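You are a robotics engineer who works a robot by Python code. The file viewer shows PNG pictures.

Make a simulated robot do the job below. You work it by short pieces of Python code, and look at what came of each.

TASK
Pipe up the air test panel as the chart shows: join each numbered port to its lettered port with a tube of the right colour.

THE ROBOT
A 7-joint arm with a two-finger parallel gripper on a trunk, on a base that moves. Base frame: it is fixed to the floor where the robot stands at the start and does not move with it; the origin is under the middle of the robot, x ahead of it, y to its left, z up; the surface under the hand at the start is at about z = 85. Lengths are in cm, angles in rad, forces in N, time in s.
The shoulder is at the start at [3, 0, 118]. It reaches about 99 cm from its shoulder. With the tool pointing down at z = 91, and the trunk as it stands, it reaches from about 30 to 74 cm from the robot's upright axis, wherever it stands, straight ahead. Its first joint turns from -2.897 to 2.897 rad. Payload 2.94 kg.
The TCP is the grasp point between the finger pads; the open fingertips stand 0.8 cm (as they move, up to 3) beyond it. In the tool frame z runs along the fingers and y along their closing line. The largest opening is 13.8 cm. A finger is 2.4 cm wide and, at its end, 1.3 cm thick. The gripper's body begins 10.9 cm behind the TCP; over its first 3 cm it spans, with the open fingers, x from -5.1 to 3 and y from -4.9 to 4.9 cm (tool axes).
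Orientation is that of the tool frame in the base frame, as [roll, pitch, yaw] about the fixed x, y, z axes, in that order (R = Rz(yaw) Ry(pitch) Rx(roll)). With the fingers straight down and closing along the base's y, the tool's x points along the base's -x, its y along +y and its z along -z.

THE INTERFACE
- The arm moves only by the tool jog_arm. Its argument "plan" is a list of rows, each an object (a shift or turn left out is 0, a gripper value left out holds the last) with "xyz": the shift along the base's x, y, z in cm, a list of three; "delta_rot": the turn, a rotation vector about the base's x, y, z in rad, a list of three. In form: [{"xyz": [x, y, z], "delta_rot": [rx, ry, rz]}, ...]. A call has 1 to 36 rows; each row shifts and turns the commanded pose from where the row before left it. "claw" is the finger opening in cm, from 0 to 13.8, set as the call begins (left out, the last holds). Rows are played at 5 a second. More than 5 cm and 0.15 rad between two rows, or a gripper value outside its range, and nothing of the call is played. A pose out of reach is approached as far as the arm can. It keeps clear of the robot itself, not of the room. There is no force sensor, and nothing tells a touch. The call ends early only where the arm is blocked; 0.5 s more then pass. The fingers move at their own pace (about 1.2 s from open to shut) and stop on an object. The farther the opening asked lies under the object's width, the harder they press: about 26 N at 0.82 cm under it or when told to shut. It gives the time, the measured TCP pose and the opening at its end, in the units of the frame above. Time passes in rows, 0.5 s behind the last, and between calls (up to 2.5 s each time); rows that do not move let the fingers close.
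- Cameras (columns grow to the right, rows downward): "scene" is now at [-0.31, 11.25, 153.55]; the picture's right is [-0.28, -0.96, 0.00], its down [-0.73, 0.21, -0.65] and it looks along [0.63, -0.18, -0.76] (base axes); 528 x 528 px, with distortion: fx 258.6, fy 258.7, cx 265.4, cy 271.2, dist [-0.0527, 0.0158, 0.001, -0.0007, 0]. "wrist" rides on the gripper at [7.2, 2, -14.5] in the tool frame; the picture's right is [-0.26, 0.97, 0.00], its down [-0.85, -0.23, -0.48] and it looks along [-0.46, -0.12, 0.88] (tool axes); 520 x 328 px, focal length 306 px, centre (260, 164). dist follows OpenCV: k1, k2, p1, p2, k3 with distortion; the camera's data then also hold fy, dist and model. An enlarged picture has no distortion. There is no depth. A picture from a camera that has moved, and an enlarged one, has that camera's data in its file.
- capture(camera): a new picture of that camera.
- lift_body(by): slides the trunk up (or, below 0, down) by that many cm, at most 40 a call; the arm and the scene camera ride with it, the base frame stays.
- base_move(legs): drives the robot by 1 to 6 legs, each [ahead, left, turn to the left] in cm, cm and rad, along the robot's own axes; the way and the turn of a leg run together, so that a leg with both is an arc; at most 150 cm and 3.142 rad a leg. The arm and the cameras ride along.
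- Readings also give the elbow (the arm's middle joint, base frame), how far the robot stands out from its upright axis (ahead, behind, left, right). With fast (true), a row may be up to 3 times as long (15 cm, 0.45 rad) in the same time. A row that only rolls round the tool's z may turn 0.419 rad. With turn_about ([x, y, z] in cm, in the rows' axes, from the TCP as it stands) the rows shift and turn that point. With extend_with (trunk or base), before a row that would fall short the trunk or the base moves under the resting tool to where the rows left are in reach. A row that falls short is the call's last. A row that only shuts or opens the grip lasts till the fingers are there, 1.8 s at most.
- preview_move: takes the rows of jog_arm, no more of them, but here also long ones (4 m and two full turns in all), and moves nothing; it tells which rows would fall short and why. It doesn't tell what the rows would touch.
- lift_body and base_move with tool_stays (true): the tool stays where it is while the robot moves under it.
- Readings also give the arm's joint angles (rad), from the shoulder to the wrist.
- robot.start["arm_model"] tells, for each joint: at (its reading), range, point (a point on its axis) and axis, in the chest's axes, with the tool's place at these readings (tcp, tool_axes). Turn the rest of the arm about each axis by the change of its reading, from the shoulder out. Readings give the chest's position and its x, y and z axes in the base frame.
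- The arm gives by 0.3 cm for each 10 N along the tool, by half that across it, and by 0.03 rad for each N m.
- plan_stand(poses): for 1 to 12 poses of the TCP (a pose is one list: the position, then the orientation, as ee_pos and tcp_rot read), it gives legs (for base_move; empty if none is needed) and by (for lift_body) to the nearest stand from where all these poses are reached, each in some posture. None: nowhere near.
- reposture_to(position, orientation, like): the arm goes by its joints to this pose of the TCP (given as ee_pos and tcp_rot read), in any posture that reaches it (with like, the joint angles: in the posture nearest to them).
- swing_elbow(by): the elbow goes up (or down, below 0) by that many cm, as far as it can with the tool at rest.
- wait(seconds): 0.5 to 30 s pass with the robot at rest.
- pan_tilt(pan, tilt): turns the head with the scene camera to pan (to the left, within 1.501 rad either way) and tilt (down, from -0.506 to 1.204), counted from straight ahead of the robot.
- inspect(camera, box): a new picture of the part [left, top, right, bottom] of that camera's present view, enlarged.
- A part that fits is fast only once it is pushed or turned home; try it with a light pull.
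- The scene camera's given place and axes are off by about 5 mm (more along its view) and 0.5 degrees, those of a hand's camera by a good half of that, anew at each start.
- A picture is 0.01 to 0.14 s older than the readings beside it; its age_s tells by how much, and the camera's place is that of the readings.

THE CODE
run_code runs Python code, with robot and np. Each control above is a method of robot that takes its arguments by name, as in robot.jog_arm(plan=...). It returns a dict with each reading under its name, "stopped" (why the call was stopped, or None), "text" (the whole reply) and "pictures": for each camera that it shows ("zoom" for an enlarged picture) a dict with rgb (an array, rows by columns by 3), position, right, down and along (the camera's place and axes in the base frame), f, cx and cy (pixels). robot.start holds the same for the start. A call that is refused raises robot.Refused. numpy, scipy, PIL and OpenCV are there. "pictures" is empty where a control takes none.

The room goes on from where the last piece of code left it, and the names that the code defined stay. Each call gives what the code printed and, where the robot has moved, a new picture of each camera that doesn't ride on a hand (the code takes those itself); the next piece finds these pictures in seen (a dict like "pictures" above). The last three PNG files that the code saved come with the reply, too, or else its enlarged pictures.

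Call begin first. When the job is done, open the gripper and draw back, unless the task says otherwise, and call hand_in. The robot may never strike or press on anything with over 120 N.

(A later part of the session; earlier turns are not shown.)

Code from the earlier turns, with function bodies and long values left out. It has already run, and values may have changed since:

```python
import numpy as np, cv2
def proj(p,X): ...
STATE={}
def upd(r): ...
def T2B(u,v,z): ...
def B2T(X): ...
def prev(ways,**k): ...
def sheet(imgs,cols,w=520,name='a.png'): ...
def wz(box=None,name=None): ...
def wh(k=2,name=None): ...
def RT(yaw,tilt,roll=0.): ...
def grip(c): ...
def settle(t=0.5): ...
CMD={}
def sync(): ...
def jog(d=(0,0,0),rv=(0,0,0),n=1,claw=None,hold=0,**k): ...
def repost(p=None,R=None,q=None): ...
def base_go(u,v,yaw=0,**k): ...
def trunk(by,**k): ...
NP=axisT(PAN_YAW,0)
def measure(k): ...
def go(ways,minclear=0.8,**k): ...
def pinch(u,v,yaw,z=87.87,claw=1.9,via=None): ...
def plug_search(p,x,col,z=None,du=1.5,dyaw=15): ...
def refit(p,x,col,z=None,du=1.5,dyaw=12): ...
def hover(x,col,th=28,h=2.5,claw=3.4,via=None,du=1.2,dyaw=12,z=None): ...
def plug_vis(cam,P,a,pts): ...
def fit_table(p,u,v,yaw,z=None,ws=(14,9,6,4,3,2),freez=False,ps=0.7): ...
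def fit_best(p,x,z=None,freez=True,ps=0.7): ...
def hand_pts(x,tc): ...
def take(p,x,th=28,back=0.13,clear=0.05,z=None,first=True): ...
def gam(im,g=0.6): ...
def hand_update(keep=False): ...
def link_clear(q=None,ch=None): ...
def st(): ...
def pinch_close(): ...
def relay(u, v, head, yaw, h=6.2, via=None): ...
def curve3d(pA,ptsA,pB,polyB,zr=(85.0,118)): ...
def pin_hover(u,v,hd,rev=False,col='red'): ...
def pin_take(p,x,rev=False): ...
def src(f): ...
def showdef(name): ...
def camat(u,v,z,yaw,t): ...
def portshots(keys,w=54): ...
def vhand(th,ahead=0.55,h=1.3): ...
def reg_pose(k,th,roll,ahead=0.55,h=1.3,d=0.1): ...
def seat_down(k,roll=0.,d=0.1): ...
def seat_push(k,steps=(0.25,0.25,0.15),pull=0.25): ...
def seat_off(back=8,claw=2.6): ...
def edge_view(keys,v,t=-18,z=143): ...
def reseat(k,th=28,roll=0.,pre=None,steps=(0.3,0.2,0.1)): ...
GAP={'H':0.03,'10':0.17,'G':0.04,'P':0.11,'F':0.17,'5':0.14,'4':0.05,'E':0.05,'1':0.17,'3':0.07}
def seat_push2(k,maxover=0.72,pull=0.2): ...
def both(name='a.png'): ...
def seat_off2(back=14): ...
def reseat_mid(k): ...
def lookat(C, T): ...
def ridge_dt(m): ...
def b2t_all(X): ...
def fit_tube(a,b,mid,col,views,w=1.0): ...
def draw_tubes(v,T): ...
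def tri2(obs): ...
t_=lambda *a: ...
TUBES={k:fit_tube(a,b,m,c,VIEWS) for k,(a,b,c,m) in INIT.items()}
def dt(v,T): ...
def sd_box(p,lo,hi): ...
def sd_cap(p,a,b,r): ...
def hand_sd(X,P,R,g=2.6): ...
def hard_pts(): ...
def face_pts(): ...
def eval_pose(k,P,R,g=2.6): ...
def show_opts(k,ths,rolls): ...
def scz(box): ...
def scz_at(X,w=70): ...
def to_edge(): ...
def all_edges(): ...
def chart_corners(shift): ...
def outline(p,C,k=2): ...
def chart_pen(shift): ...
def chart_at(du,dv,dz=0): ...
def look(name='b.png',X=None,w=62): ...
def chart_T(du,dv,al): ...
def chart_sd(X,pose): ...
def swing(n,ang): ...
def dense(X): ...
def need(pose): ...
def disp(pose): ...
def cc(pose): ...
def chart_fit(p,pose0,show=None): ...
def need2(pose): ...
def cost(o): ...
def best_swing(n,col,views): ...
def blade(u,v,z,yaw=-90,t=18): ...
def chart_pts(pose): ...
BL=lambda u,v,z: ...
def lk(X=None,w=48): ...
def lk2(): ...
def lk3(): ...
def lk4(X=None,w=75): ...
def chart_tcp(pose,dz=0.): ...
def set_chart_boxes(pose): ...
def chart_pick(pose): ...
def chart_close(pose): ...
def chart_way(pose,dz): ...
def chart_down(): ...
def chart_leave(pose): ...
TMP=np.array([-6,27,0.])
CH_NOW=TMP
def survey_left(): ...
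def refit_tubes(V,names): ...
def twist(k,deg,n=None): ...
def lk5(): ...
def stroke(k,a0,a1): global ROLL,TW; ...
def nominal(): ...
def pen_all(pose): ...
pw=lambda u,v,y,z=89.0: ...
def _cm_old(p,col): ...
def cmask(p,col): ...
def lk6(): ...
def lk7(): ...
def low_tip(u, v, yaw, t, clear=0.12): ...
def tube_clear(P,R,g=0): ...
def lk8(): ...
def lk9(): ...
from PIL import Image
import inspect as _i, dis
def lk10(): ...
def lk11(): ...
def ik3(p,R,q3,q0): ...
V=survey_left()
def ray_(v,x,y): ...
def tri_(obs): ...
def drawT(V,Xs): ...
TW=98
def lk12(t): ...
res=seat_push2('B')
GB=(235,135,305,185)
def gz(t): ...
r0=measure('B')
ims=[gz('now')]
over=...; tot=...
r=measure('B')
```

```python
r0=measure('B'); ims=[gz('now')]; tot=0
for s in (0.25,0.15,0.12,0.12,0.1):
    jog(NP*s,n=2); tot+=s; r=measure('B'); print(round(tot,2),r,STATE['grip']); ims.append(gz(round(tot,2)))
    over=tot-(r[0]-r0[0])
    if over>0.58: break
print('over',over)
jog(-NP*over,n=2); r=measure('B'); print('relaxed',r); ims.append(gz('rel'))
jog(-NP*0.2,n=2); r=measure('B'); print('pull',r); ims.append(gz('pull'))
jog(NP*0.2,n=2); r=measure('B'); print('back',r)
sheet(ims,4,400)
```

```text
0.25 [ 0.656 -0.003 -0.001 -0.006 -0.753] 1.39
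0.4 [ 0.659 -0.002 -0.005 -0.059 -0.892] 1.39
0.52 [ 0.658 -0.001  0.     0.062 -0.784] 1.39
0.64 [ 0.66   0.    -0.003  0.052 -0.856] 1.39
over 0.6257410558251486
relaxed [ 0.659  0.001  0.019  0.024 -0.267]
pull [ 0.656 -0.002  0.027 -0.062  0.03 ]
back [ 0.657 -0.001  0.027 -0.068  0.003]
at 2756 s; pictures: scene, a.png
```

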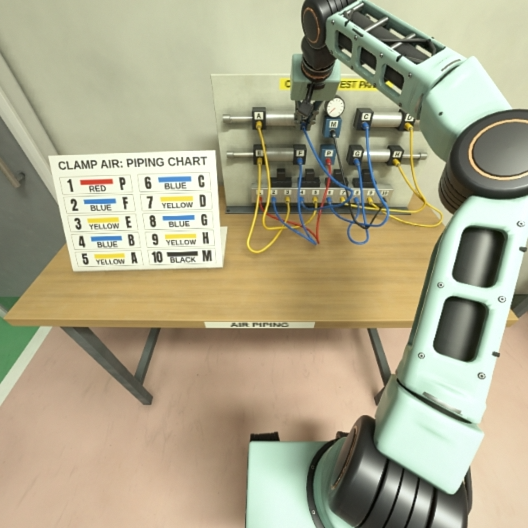

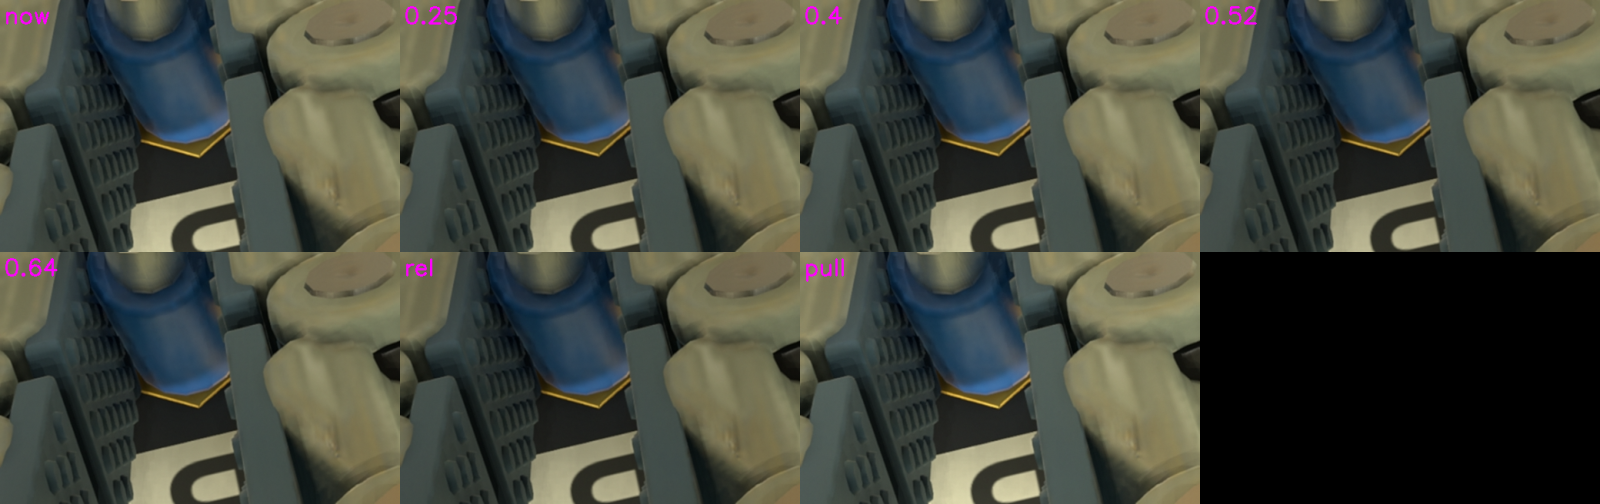

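```python
seat_off(back=10)
a=lk12('off')
go([(T2B(48,-42,128),RT(0,42))],step=3,quiet=True)
st()
dis.dis(to_edge)
Image.fromarray(a).save('a.png')
```

```text
t 2759.7 T [ 47.74 -41.76 127.92] grip 2.56 q [ 1.12  0.58  1.96  1.31 -1.01  1.39  0.6 ] elbowT [  4. -59. 131.] links (27.2, 'table')
  2           RESUME                   0

  3           LOAD_GLOBAL              0 (robot)
              LOAD_ATTR                3 (lift_body + NULL|self)
              LOAD_CONST               1 (0.5)
              LOAD_CONST               2 (('by',))
              CALL_KW                  1
              STORE_FAST_LOAD_FAST     0 (r, r)
              LOAD_CONST               3 ('trunk travel left (down, up)')
              BINARY_SUBSCR
              LOAD_CONST               4 (1)
              BINARY_SUBSCR
              STORE_FAST               1 (up)
              LOAD_GLOBAL              5 (sync + NULL)
              CALL                     0
              POP_TOP
              LOAD_GLOBAL              7 (trunk + NULL)
              LOAD_FAST                1 (up)
              LOAD_CONST               5 (2)
              BINARY_OP               10 (-)
              CALL                     1
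              POP_TOP

  4           LOAD_GLOBAL              9 (base_go + NULL)
              LOAD_CONST               5 (2)
              LOAD_CONST               6 (-48)
              CALL                     2
              POP_TOP
              LOAD_GLOBAL             11 (upd + NULL)
              LOAD_GLOBAL              0 (robot)
              LOAD_ATTR               13 (swing_elbow + NULL|self)
              LOAD_CONST               7 (10)
              LOAD_CONST               2 (('by',))
              CALL_KW                  1
              CALL                     1
              STORE_FAST               0 (r)
              LOAD_GLOBAL              5 (sync + NULL)
              CALL                     0
              POP_TOP

  5           LOAD_GLOBAL             15 (go + NULL)
              LOAD_GLOBAL             17 (camat + NULL)
              LOAD_CONST               8 (52)
              LOAD_CONST               9 (-53)
              LOAD_CONST              10 (142)
              LOAD_CONST              11 (-50)
              LOAD_CONST              12 (0)
              CALL                     5
              LOAD_GLOBAL             17 (camat + NULL)
              LOAD_CONST              13 (58)
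              LOAD_CONST               9 (-53)
              LOAD_CONST              10 (142)
              LOAD_CONST              14 (-70)
              LOAD_CONST              12 (0)
              CALL                     5
              LOAD_GLOBAL             17 (camat + NULL)
              LOAD_CONST              15 (60)
              LOAD_CONST               9 (-53)
              LOAD_CONST              10 (142)
              LOAD_CONST              16 (-90)
              LOAD_CONST              17 (-10)
              CALL                     5
              BUILD_LIST               3
              LOAD_CONST              18 (True)
              LOAD_CONST              19 (('quiet',))
              CALL_KW                  2
              POP_TOP
              LOAD_GLOBAL             19 (print + NULL)
              LOAD_GLOBAL             20 (STATE)
              LOAD_CONST              20 ('q')
              BINARY_SUBSCR
              CALL                     1
              POP_TOP
              RETURN_CONST             0 (None)
at 2760 s; pictures: scene, a.png
```

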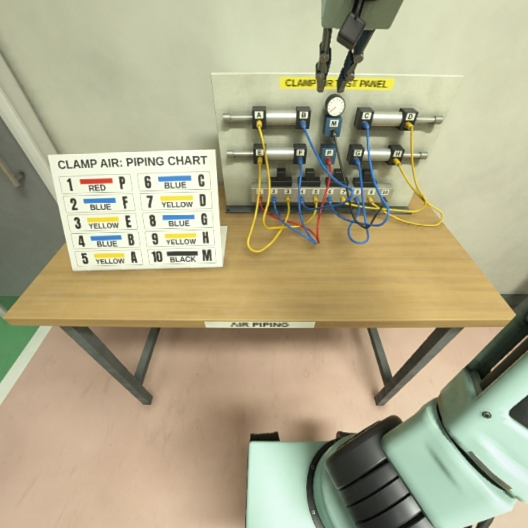

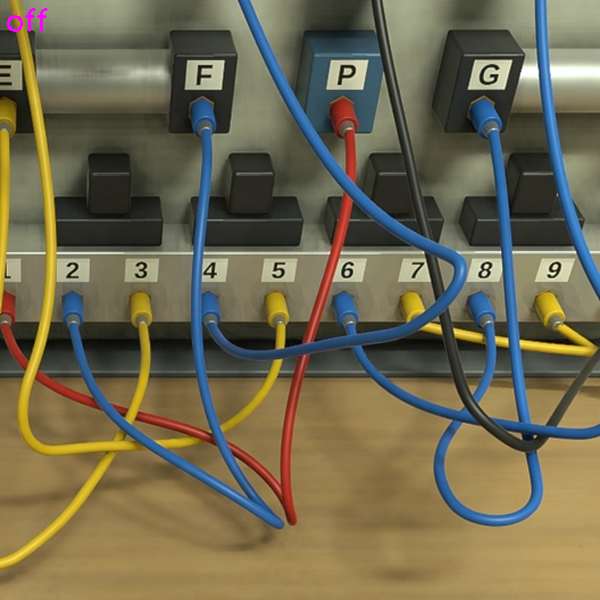

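```python
trunk(12,tool_stays=True)
base_go(-7,-42,tool_stays=True)
repost()
V=survey_left()
st()
sheet([v['rgb'][::-1,::-1] for v in V],2,750)
```

```text
trunk left [-34.0, 11.3] None
base [ -6.87 -42.25   0.67] None tcp [ 47.719 -41.785 128.17 ]
Traceback (most recent call last):
  File "code304", line 4, in <module>
    repost()
    ~~~~~~^^
Refused: it found no way there; nothing moved
at 2765 s; pictures: scene
```

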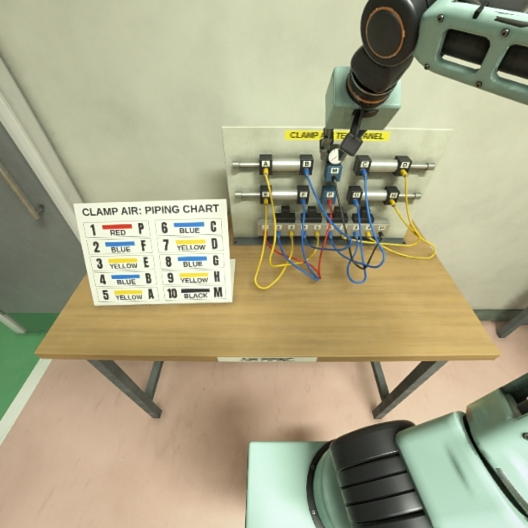

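```python
st()
upd(robot.swing_elbow(by=15)); sync(); st()
V=survey_left()
st()
sheet([v['rgb'][::-1,::-1] for v in V],2,750)
```

```text
t 2764.6 T [ 47.76 -41.77 128.17] grip 2.56 q [ 1.4   0.72  2.1   1.8  -1.12  1.17  0.8 ] elbowT [  3. -64. 140.] links (31.9, 'table')
t 2767.0 T [ 47.68 -41.85 127.97] grip 2.56 q [ 2.21  0.21  2.35  1.8  -0.31  0.76  0.25] elbowT [ -5. -48. 148.] links (32.0, 'table')
t 2778.9 T [ 45.22 -56.61 117.79] grip 13.79 q [ 1.3   0.48  1.18  1.47 -0.14  1.28 -1.  ] elbowT [  4. -59. 143.] links (28.7, 'panel')
at 2779 s; pictures: scene, a.png
```

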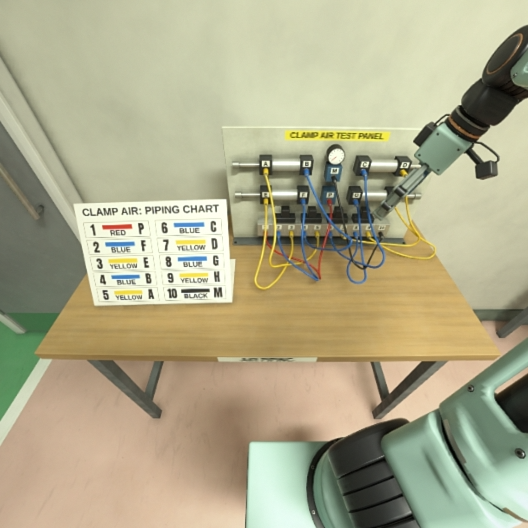

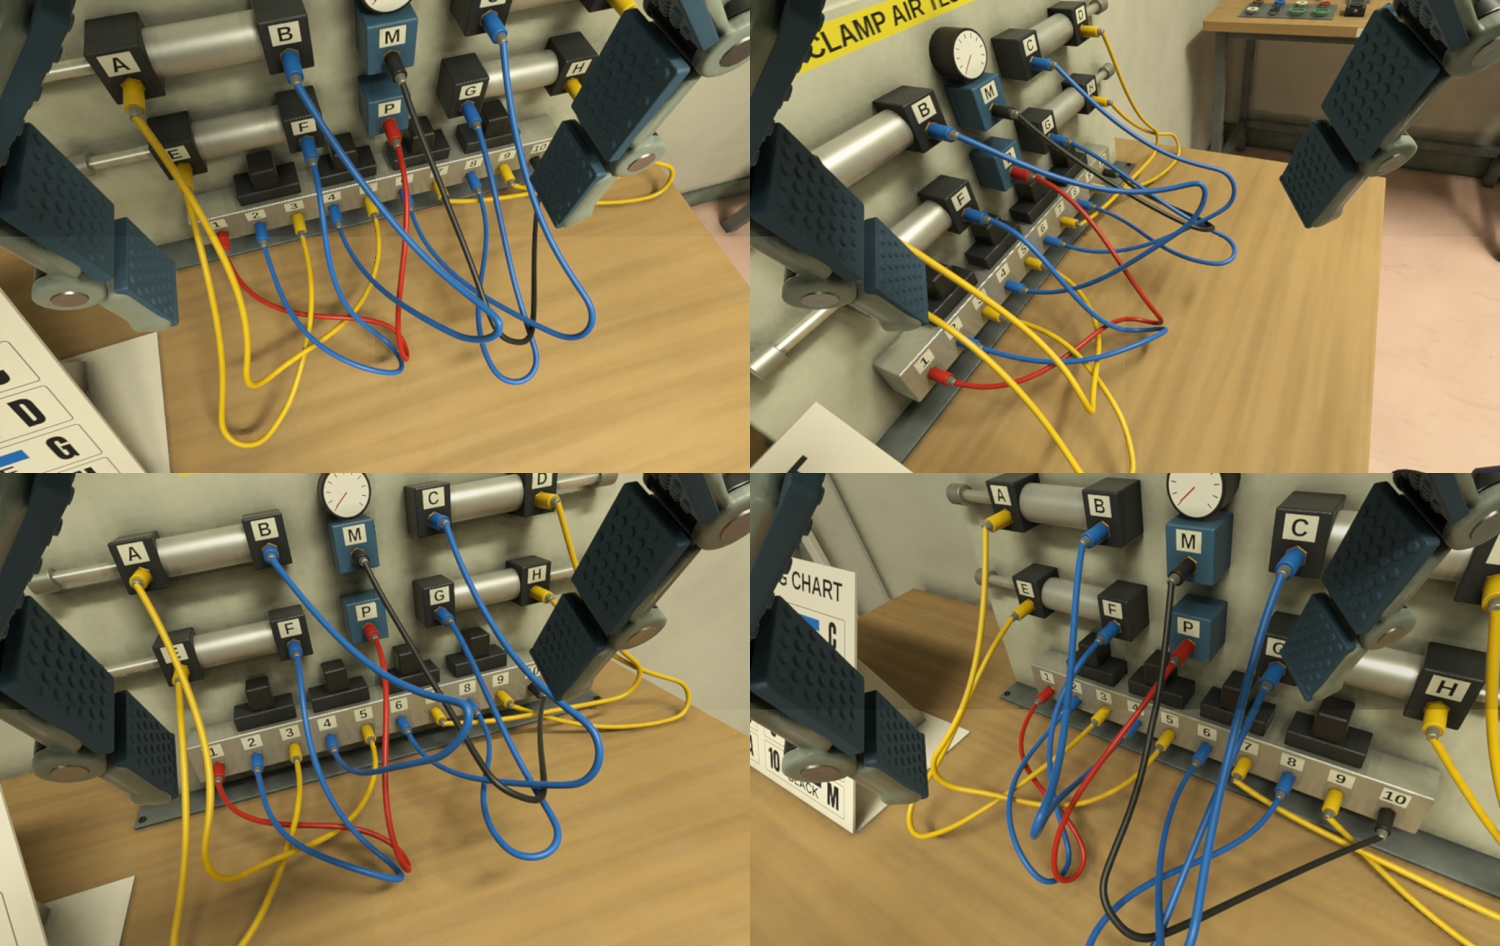

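```python
tip=tri_([(0,499,328),(1,455,190),(2,470,233),(3,287,362)]); print(B2T(tip).round(1))
t=B2T(tip)
mids=[T2B(*m) for m in [(60,-41,92),(54,-42.5,95),(48.5,-46,100),tuple(t),(49,-47,105.5),(54,-43.5,108),(60,-41,111.5)]]
TUBES['4B']=fit_tube('4','B',mids,'blue',V)
X=TUBES['4B']; print(np.array([B2T(x) for x in X])[::4].round(1), np.linalg.norm(np.diff(X,axis=0),axis=1).sum())
for n,a,b,col in (('3E','3','E','yellow'),('5A','5','A','yellow'),('2F','2','F','blue'),('1P','1','P','red')):
    TUBES[n]=fit_tube(a,b,list(TUBES[n][6:-5:6]),col,V); T=np.array([B2T(x) for x in TUBES[n]]); print(n,T[T[:,0].argmin()].round(1),np.linalg.norm(np.diff(T,axis=0),axis=1).sum().round(1))
def intr(pose):
    C=np.array([B2T(x) if abs(x[1])<0 else x for x in cc(pose)]); C=np.array([B2T(x) for x in cc(pose)])
    es=(C[0]-C[1]); W=np.linalg.norm(es); es/=W; eh=C[1]-C[2]; H=np.linalg.norm(eh); eh/=H; n=np.cross(es,eh); n*=-np.sign(n[0])
    out={}
    for k,X in TUBES.items():
        T=np.array([B2T(x) for x in X])-C[2]; s=T@es; h=T@eh; d=T@n+0.55
        m=(s>-0.3)&(s<W)&(h<H+0.3)
        if m.any() and d[m].max()>-1.5: i=np.where(m,d,-99).argmax(); out[k]=(round(float(d[i]),1),round(float(s[i]),1))
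    return out
for pose in [(-3.3,1.2,0),(-3.3,1.2,5),(-3.3,1.2,10),(-3.3,1.5,15),(-3.3,1.5,20),(-3.8,0,10),(-3.8,0,15),(-3,2.5,5),(-3,2.5,10),(-2.5,3,5),(-2.5,3,10)]:
    print(pose,disp(pose),intr(pose),pen_all(pose))
sheet(drawT(V,[TUBES[n] for n in ('4B','3E','5A','2F','1P')]),2,750)
```

```text
[ 44.8 -49.7 105.8]
[[ 64.7 -40.9  91.1]
 [ 61.4 -41.3  92.1]
 [ 58.3 -41.9  93.3]
 [ 55.4 -42.7  94.8]
 [ 52.9 -43.6  96.7]
 [ 50.5 -44.7  98.6]
 [ 48.2 -45.9 100.3]
 [ 46.1 -47.3 102.2]
 [ 44.7 -49.  104.5]
 [ 45.2 -49.5 106. ]
 [ 47.5 -48.6 106. ]
 [ 50.1 -47.1 105.9]
 [ 52.4 -45.6 106.3]
 [ 54.8 -44.3 107.2]
 [ 57.3 -43.  108.4]
 [ 59.5 -41.7 110. ]
 [ 61.8 -40.5 111.7]
 [ 64.2 -39.5 113.5]] 52.30430188644702
3E [ 44.2 -26.7  88.1] 51.9
5A [ 48.5 -29.   94.1] 52.5
2F [ 47.  -42.1  90. ] 52.1
1P [ 48.2 -44.4  89.3] 52.1
(-3.3, 1.2, 0) [3.5, 3.5, 3.5] {'3E': (0.8, 16.7), '5A': (0.6, 14.3), '2F': (0.1, 2.5), '4B': (0.2, -0.1)} {'3E': 0.4, '5A': 0.4, '2F': -0.0, '1P': -0.9, '4B': 0.1}
(-3.3, 1.2, 5) [3.7, 3.4, 3.4] {'3E': (0.5, 16.9), '5A': (0.1, 14.4), '2F': (-1.3, 2.4), '4B': (-0.7, 0.0)} {'3E': 0.4, '5A': -0.0, '4B': -0.4}
(-3.3, 1.2, 10) [3.9, 3.4, 3.4] {'3E': (0.2, 16.7), '5A': (-0.4, 14.6), '4B': (-1.1, -0.3)} {'3E': 0.1, '5A': -0.5, '4B': -1.0}
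(-3.3, 1.5, 15) [4.2, 3.5, 3.4] {'3E': (-0.2, 16.6), '5A': (-0.9, 14.6)} {'3E': -0.3, '5A': -1.0}
(-3.3, 1.5, 20) [4.5, 3.5, 3.5] {'3E': (-0.5, 16.5), '5A': (-1.4, 14.9)} {'3E': -0.6}
(-3.8, 0, 10) [3.9, 3.8, 3.9] {'3E': (-0.1, 17.9), '5A': (-0.7, 15.9), '4B': (-0.3, -0.3)} {'3E': -0.2, '5A': -0.8, '4B': -0.4}
(-3.8, 0, 15) [3.9, 3.9, 4.1] {'3E': (-0.3, 18.2), '5A': (-1.1, 16.1), '4B': (-1.5, 0.0)} {'3E': -0.4, '5A': -1.2, '4B': -1.2}
(-3, 2.5, 5) [4.2, 3.8, 3.6] {'3E': (0.7, 15.6), '5A': (0.3, 13.1), '2F': (-1.1, 1.1), '4B': (-1.4, -0.2)} {'3E': 0.4, '5A': 0.2, '2F': -1.2, '4B': -1.2}
(-3, 2.5, 10) [4.5, 3.7, 3.4] {'3E': (0.3, 15.3), '5A': (-0.3, 13.3)} {'3E': 0.2, '5A': -0.4}
(-2.5, 3, 5) [4.2, 3.7, 3.6] {'3E': (1.1, 15.1), '5A': (0.7, 12.6), '2F': (-0.7, 0.6)} {'3E': 0.4, '5A': 0.4, '2F': -0.8}
(-2.5, 3, 10) [4.6, 3.6, 3.3] {'3E': (0.7, 14.8), '5A': (0.1, 12.7)} {'3E': 0.4, '5A': -0.0}
at 2779 s; pictures: a.png
```

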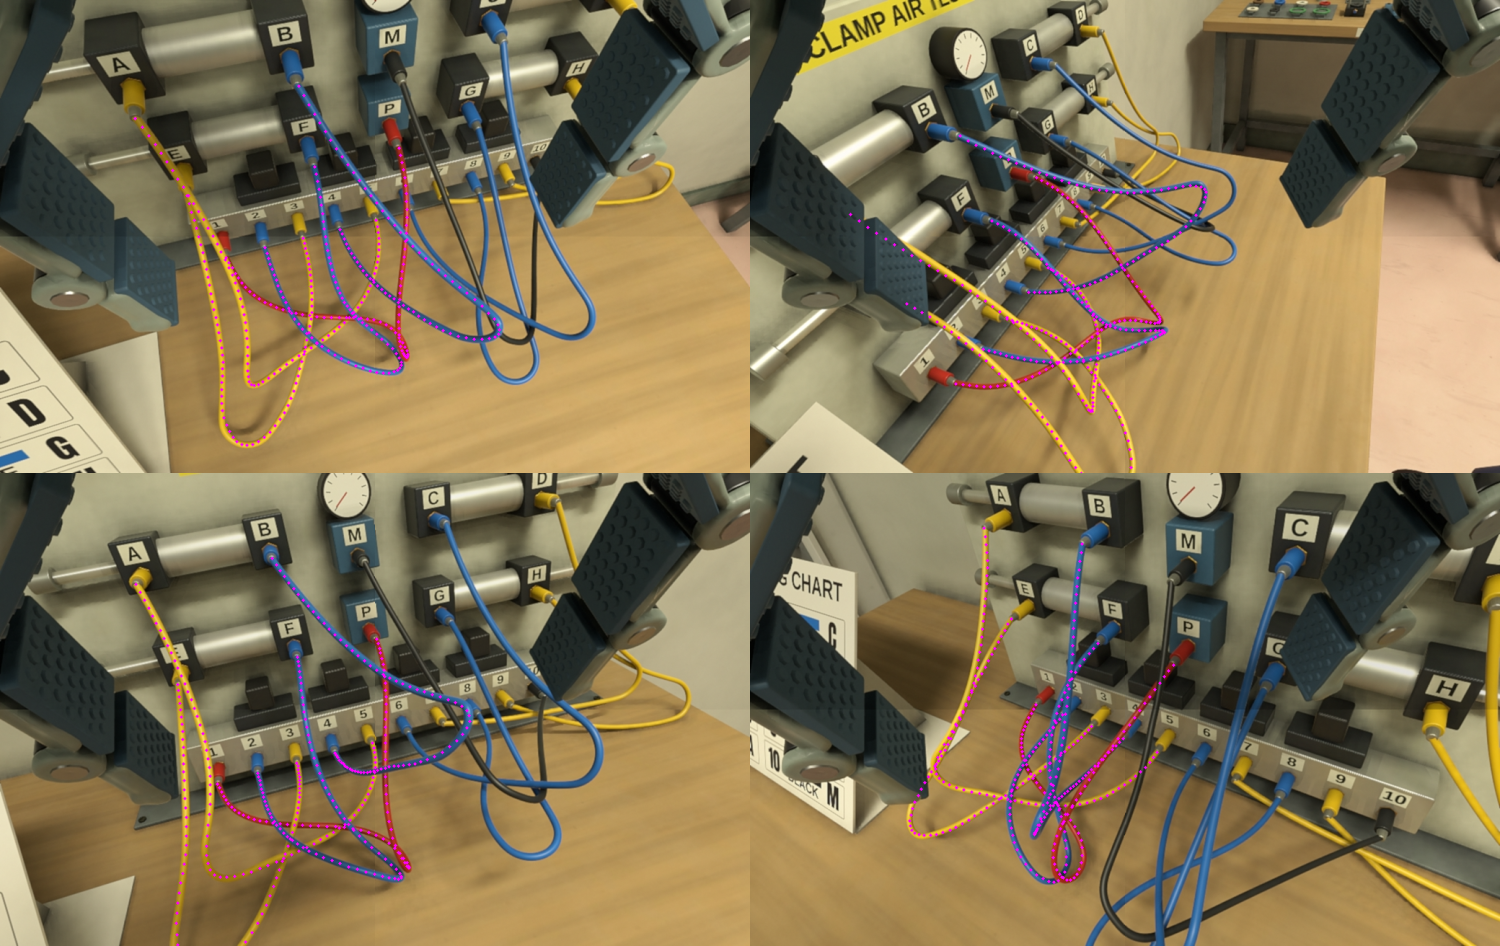

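```python
go([(T2B(44,-45,126),RT(0,30))],step=3,quiet=True)
try: repost()
except Exception as e: print(e)
to_edge(); st()
all_edges()
st()
```

```text
it found no way there; nothing moved
trunk left [-43.3, 2.0] None
base [  1.85 -48.21   0.73] None tcp [ 52.852 -50.918 135.29 ]
[-0.054, 0.543, -0.583, 1.101, 0.447, 1.648, 1.131]
t 2792.9 T [ 58.05 -57.77 127.13] grip 13.79 q [-0.05  0.54 -0.58  1.1   0.45  1.65  1.13] elbowT [ 26. -48. 151.] links (24.5, 'wall')
t 2800.6 T [ 65.53 -27.75 126.54] grip 13.79 q [-0.34  0.78 -0.46  0.7   0.64  1.68  1.68] elbowT [ 32. -40. 144.] links (17.1, 'wall')
at 2801 s; pictures: scene, a.png
```

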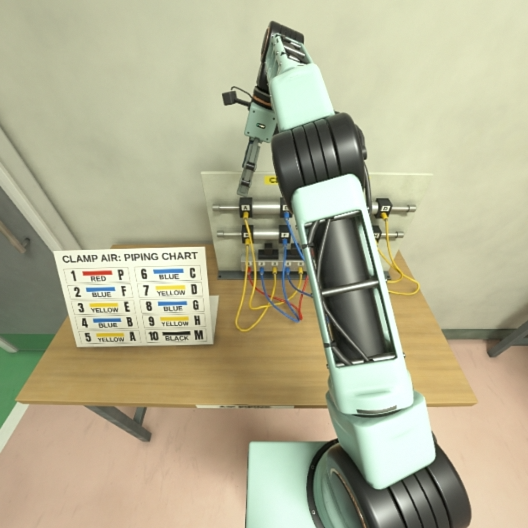

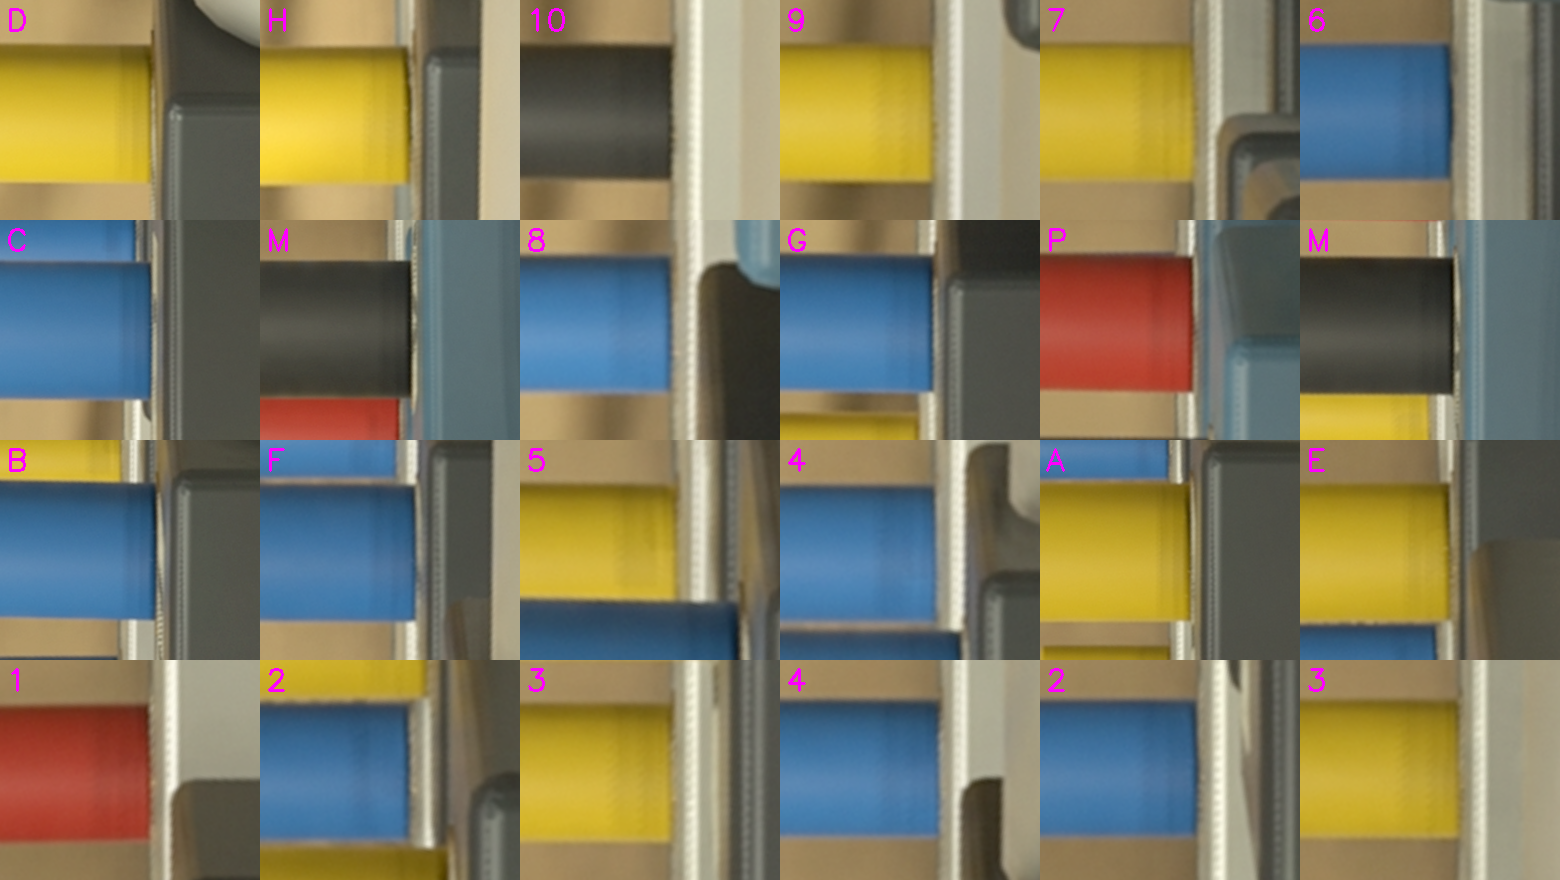

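```python
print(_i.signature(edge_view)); showdef('edge_view')
ims=edge_view(('2','3','4','F'),-24)
ims+=edge_view(('2','1'),-21)
sheet(ims,3,520)
```

```text
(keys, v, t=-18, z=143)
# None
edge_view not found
at 2803 s; pictures: scene, a.png
```

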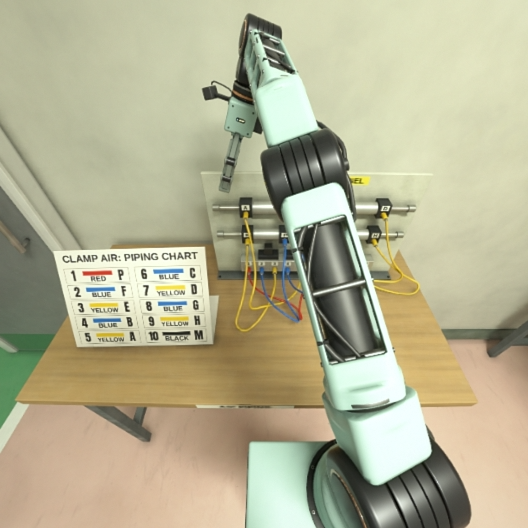

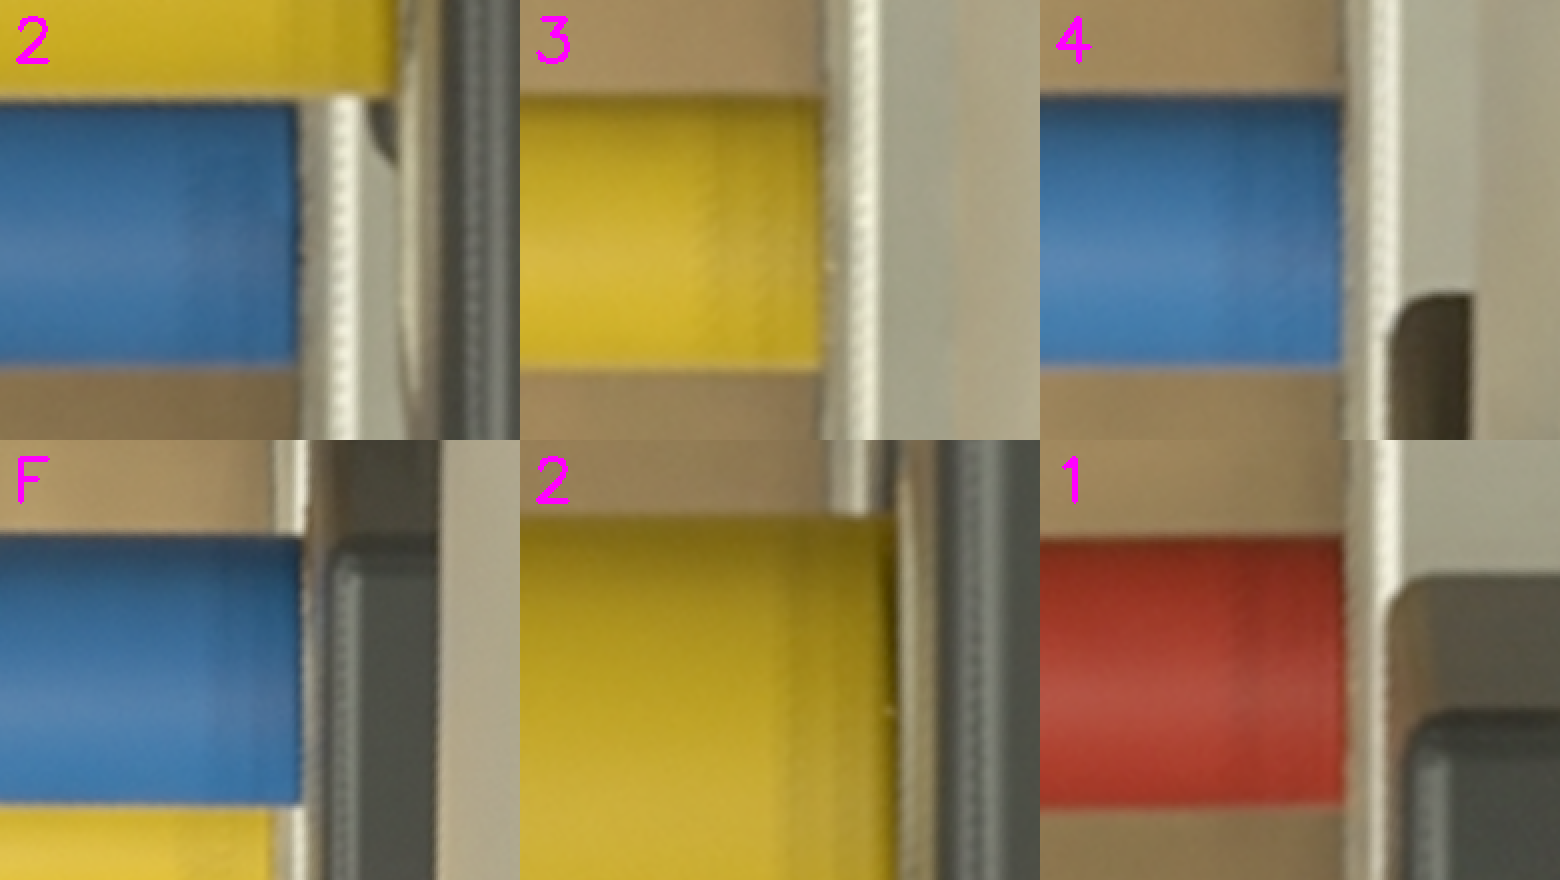

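```python
go([camat(60,-25,143,-90,-10),camat(56,-30,143,-70,0),camat(50,-35,143,-45,0),(T2B(48,-42,132),RT(0,20))],quiet=True,claw=3.5)
st()
base_go(0,6)
st()
print(CH_NOW,TMP)
P,R=chart_tcp(TMP); print(B2T(P),R.round(2))
print(prev([(P+np.array([0,0,10.]),R)]))
r=robot.capture(camera='scene'); p=r['pictures']['scene']
im=p['rgb'].copy()
for u in proj(p,np.array(cc(TMP))): cv2.circle(im,(int(u[0]),int(u[1])),2,(255,0,255),-1)
Image.fromarray(im).resize((1056,1056),Image.LANCZOS).save('a.png')
```

```text
t 2807.2 T [ 48.03 -41.99 132.04] grip 3.52 q [-0.62 -0.14 -0.4   1.79 -0.14  1.14  0.26] elbowT [  4. -50. 157.] links (34.2, 'table')
base [0.28 6.66 0.38] None tcp [ 46.067  12.311 132.06 ]
t 2812.9 T [ 46.07  12.33 132.06] grip 3.52 q [-0.61 -0.14 -0.4   1.78 -0.14  1.14  0.26] elbowT [  2.   5. 157.] links (34.1, 'chartfoot')
[-6. 27.  0.] [-6. 27.  0.]
[ 54.143   7.968 110.865] [[-0.54  0.83 -0.13]
 [ 0.58  0.25 -0.78]
 [-0.61 -0.5  -0.61]]
every row is in reach
at 2813 s; pictures: scene, a.png
```

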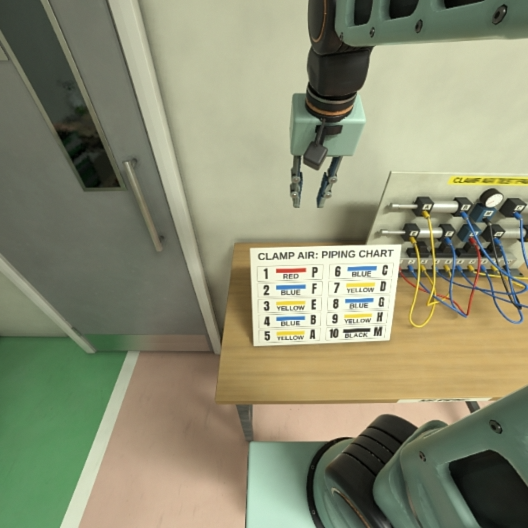

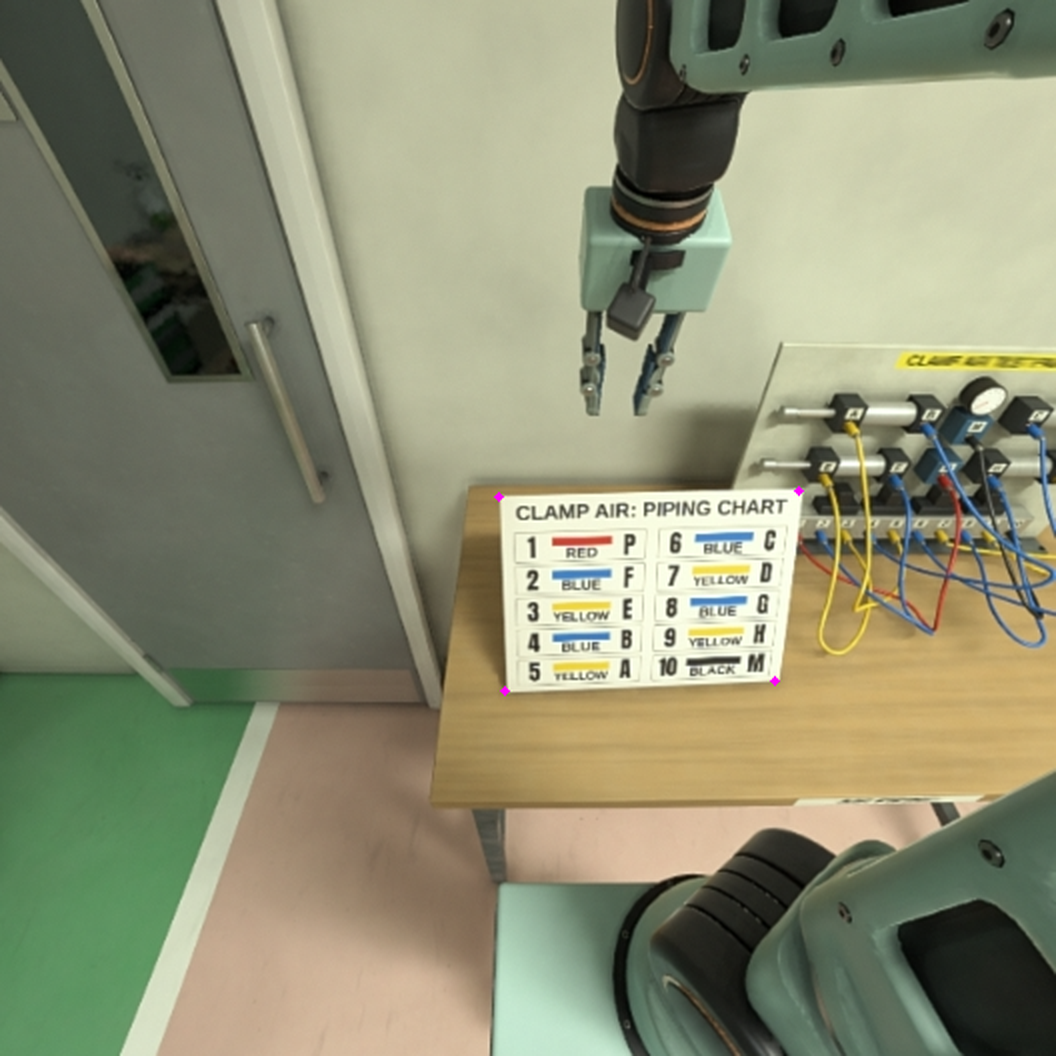

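```python
base_go(1.5,9)
P,R=chart_tcp(TMP)
go([(P+np.array([0,0,16.])+T2B(-3,3,0)-T2B(0,0,0),R)],quiet=True,claw=3.5)
st()
o=chart_pick(TMP)
st()
r=robot.capture(camera='scene')
sheet([o,r['pictures']['scene']['rgb']],2,750)
```

```text
base [1.57 9.01 0.38] None tcp [ 47.246  14.728 132.08 ]
t 2817.5 T [ 51.23  11.   127.01] grip 3.52 q [-0.59  0.69 -0.41  1.13 -0.48  1.92  1.47] elbowT [ 26.  22. 147.] links (22.5, 'wall')
[-0.49, 0.909, -0.396, 1.066, -0.429, 1.749, 1.51] (16.4, 'chart')
t 2820.6 T [ 56.56   8.2  115.45] grip 3.52 q [-0.49  0.91 -0.4   1.07 -0.43  1.75  1.51] elbowT [ 31.  23. 141.] links (16.4, 'chart')
at 2821 s; pictures: scene, a.png
```

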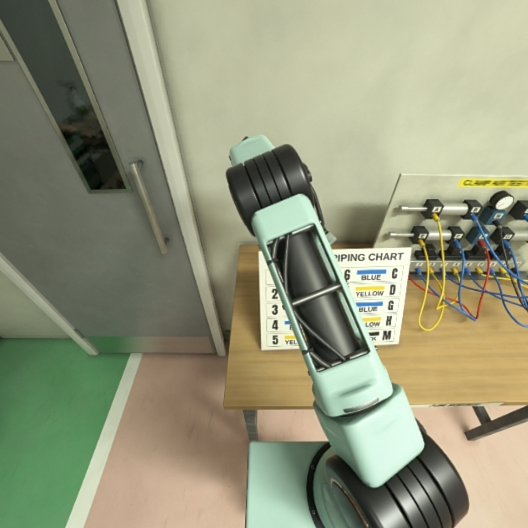

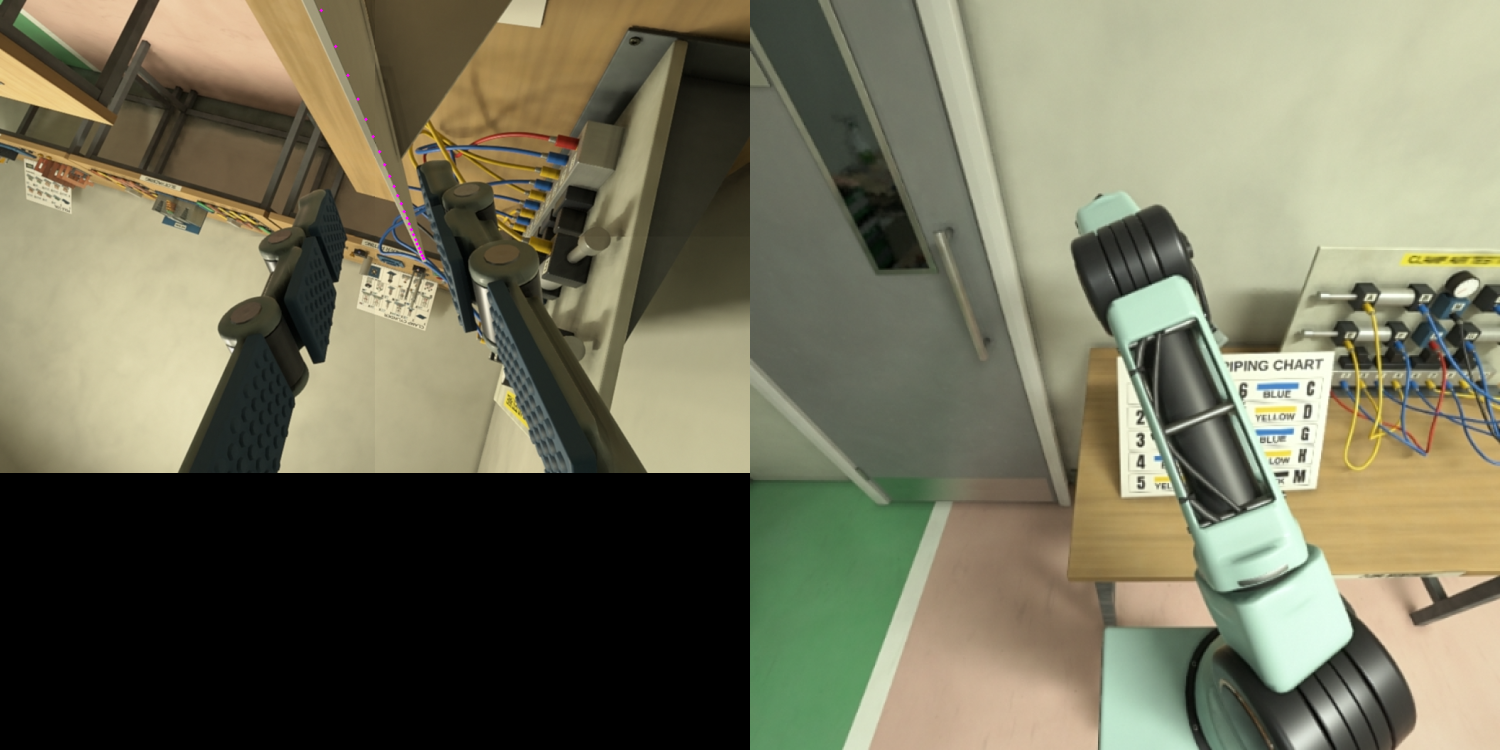

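```python
GOAL=(-3.3,1.2,10)
path=[(-7,27,0),(-7,22,5),(-7,16,10),(-7,10,10),(-7,5,10),(-7,1.2,10),(-5,1.2,10),GOAL]
for p_ in path: print(p_,intr(p_),pen_all(p_))
o=chart_close(TMP)
print(prev([chart_way(p_,1.3) for p_ in path]))
go([chart_way(TMP,1.3)],step=0.5,quiet=True,minclear=-99); settle(0.6)
st()
r=robot.capture(camera='scene')
sheet([o if isinstance(o,np.ndarray) else wh()['rgb'],wh()['rgb'],r['pictures']['scene']['rgb']],2,700)
```

```text
(-7, 27, 0) {} {}
(-7, 22, 5) {} {}
(-7, 16, 10) {} {}
(-7, 10, 10) {} {}
(-7, 5, 10) {} {}
(-7, 1.2, 10) {} {}
(-5, 1.2, 10) {'3E': (-1.3, 16.9)} {}
(-3.3, 1.2, 10) {'3E': (0.2, 16.7), '5A': (-0.4, 14.6), '4B': (-1.1, -0.3)} {'3E': 0.1, '5A': -0.5, '4B': -1.0}
grip 0.31 [ 0.104 -0.066 -0.197] [0.019 0.159 0.118]
every row is in reach
t 2828.2 T [ 54.24   7.69 112.03] grip 0.29 q [-0.52  0.88 -0.4   1.24 -0.42  1.64  1.58] elbowT [ 30.  23. 142.] links (12.4, 'chart')
at 2828 s; pictures: scene, a.png
```

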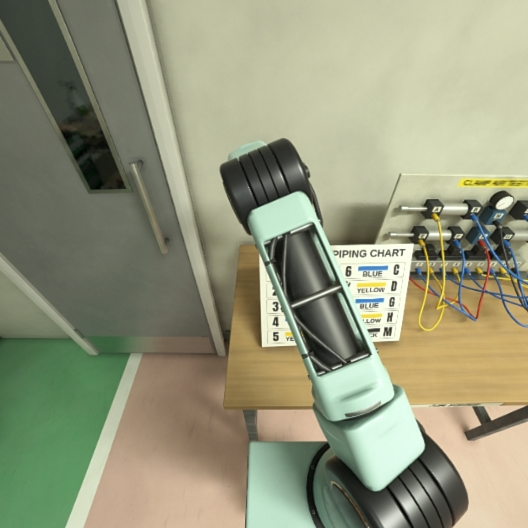

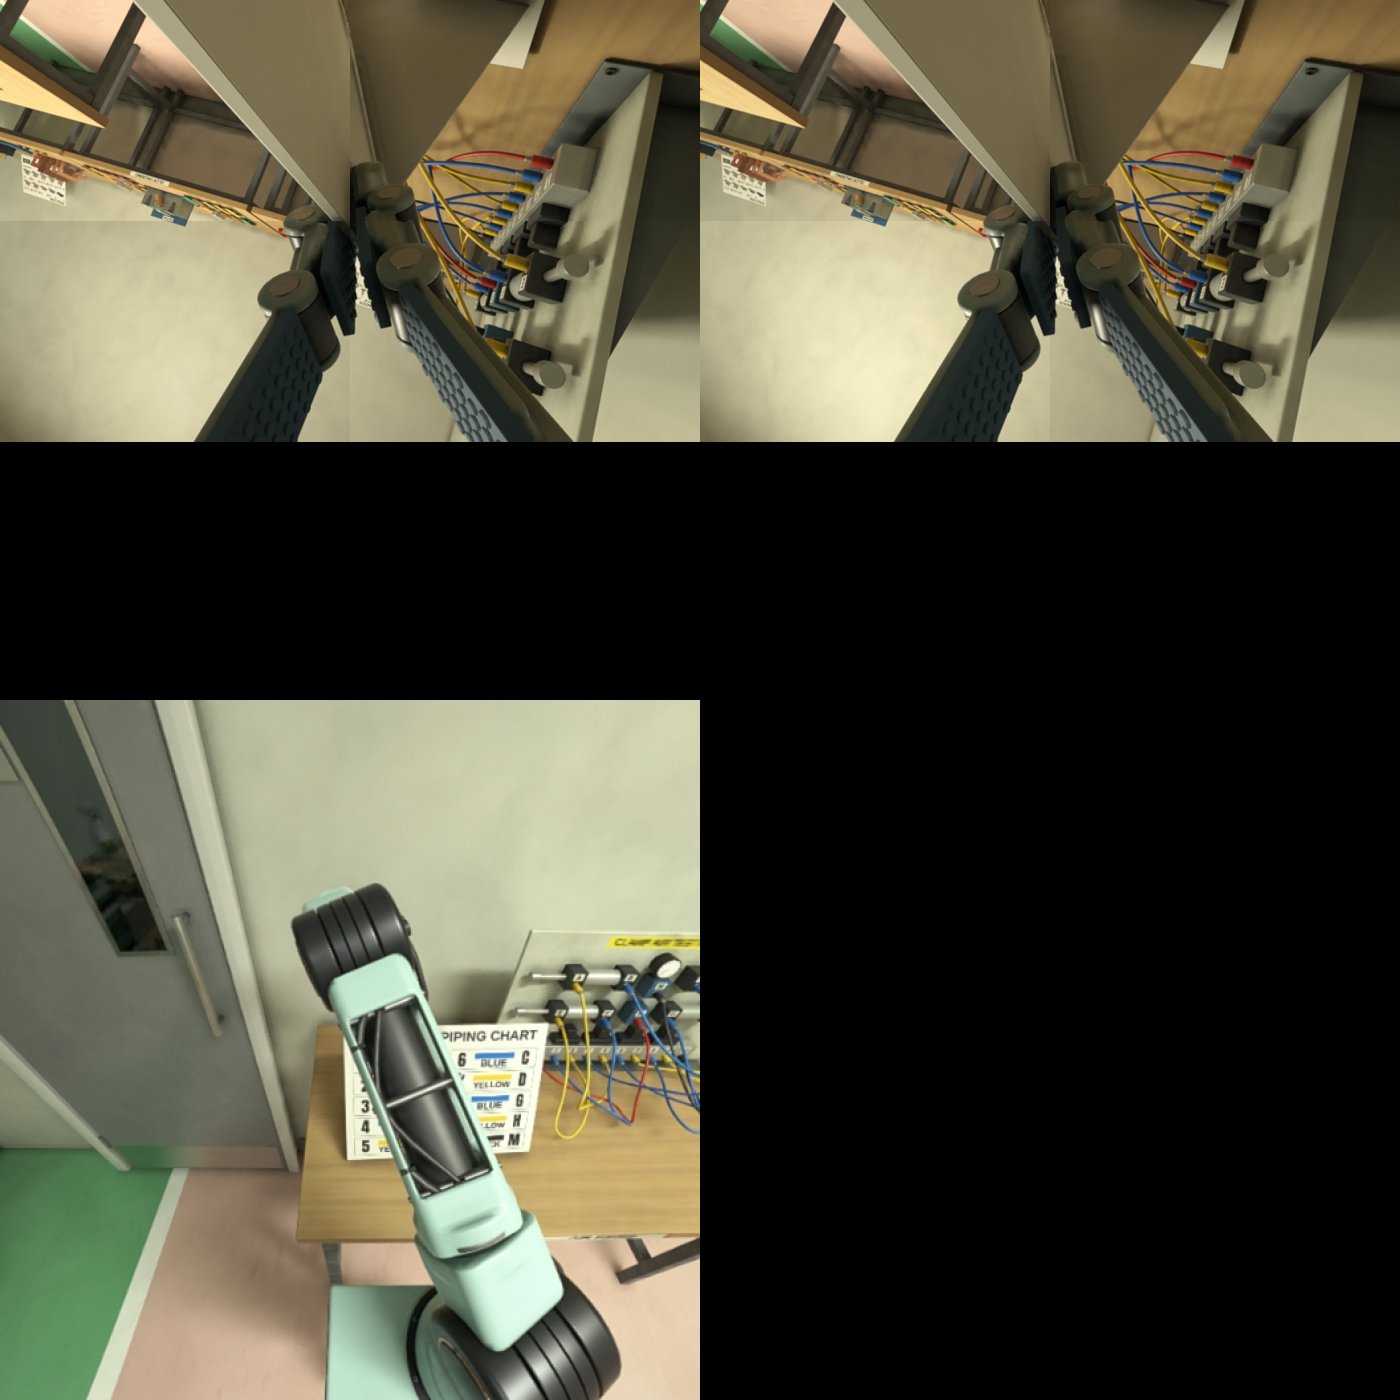

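```python
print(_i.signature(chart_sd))
for u,z in ((52,88),(55,90),(58,87),(56,95)):
    pts=np.array([T2B(u,v,z) for v in np.arange(-28,-18,1.0)])
    try: print(u,z,np.round(chart_sd(pts,GOAL),1))
    except Exception as e: print(np.round(chart_sd(GOAL,pts),1))
print(np.array([B2T(x) for x in TUBES['3E']])[::5].round(1))
go([chart_way(p_,1.3) for p_ in path[:4]],step=1.0,astep=0.03,quiet=True,minclear=-99); settle(0.6)
st()
r=robot.capture(camera='scene')
sheet([wh()['rgb'],cv2.resize(scz_at(T2B(50,-28,98),110),(700,700))],2,700)
```

```text
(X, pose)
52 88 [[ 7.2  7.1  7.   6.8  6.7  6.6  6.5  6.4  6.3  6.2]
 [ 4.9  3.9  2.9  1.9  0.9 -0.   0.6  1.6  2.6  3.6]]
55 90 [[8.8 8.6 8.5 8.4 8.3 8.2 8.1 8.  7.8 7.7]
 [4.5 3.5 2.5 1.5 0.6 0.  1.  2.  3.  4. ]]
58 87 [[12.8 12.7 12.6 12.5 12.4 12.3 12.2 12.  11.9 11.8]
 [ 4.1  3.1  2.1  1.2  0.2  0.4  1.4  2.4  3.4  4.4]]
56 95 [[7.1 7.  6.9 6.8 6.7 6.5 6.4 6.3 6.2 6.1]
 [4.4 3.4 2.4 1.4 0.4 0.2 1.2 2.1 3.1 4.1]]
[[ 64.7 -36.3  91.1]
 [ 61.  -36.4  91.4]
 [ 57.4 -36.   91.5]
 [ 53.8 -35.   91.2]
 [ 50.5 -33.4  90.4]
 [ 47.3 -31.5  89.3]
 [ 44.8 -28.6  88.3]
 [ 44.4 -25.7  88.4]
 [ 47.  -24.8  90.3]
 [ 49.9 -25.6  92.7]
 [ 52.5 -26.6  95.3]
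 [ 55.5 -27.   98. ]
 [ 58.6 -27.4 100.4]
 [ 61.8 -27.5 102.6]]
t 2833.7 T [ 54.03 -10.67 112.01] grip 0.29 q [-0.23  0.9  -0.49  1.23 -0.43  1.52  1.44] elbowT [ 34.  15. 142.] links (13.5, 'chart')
at 2834 s; pictures: scene, a.png
```

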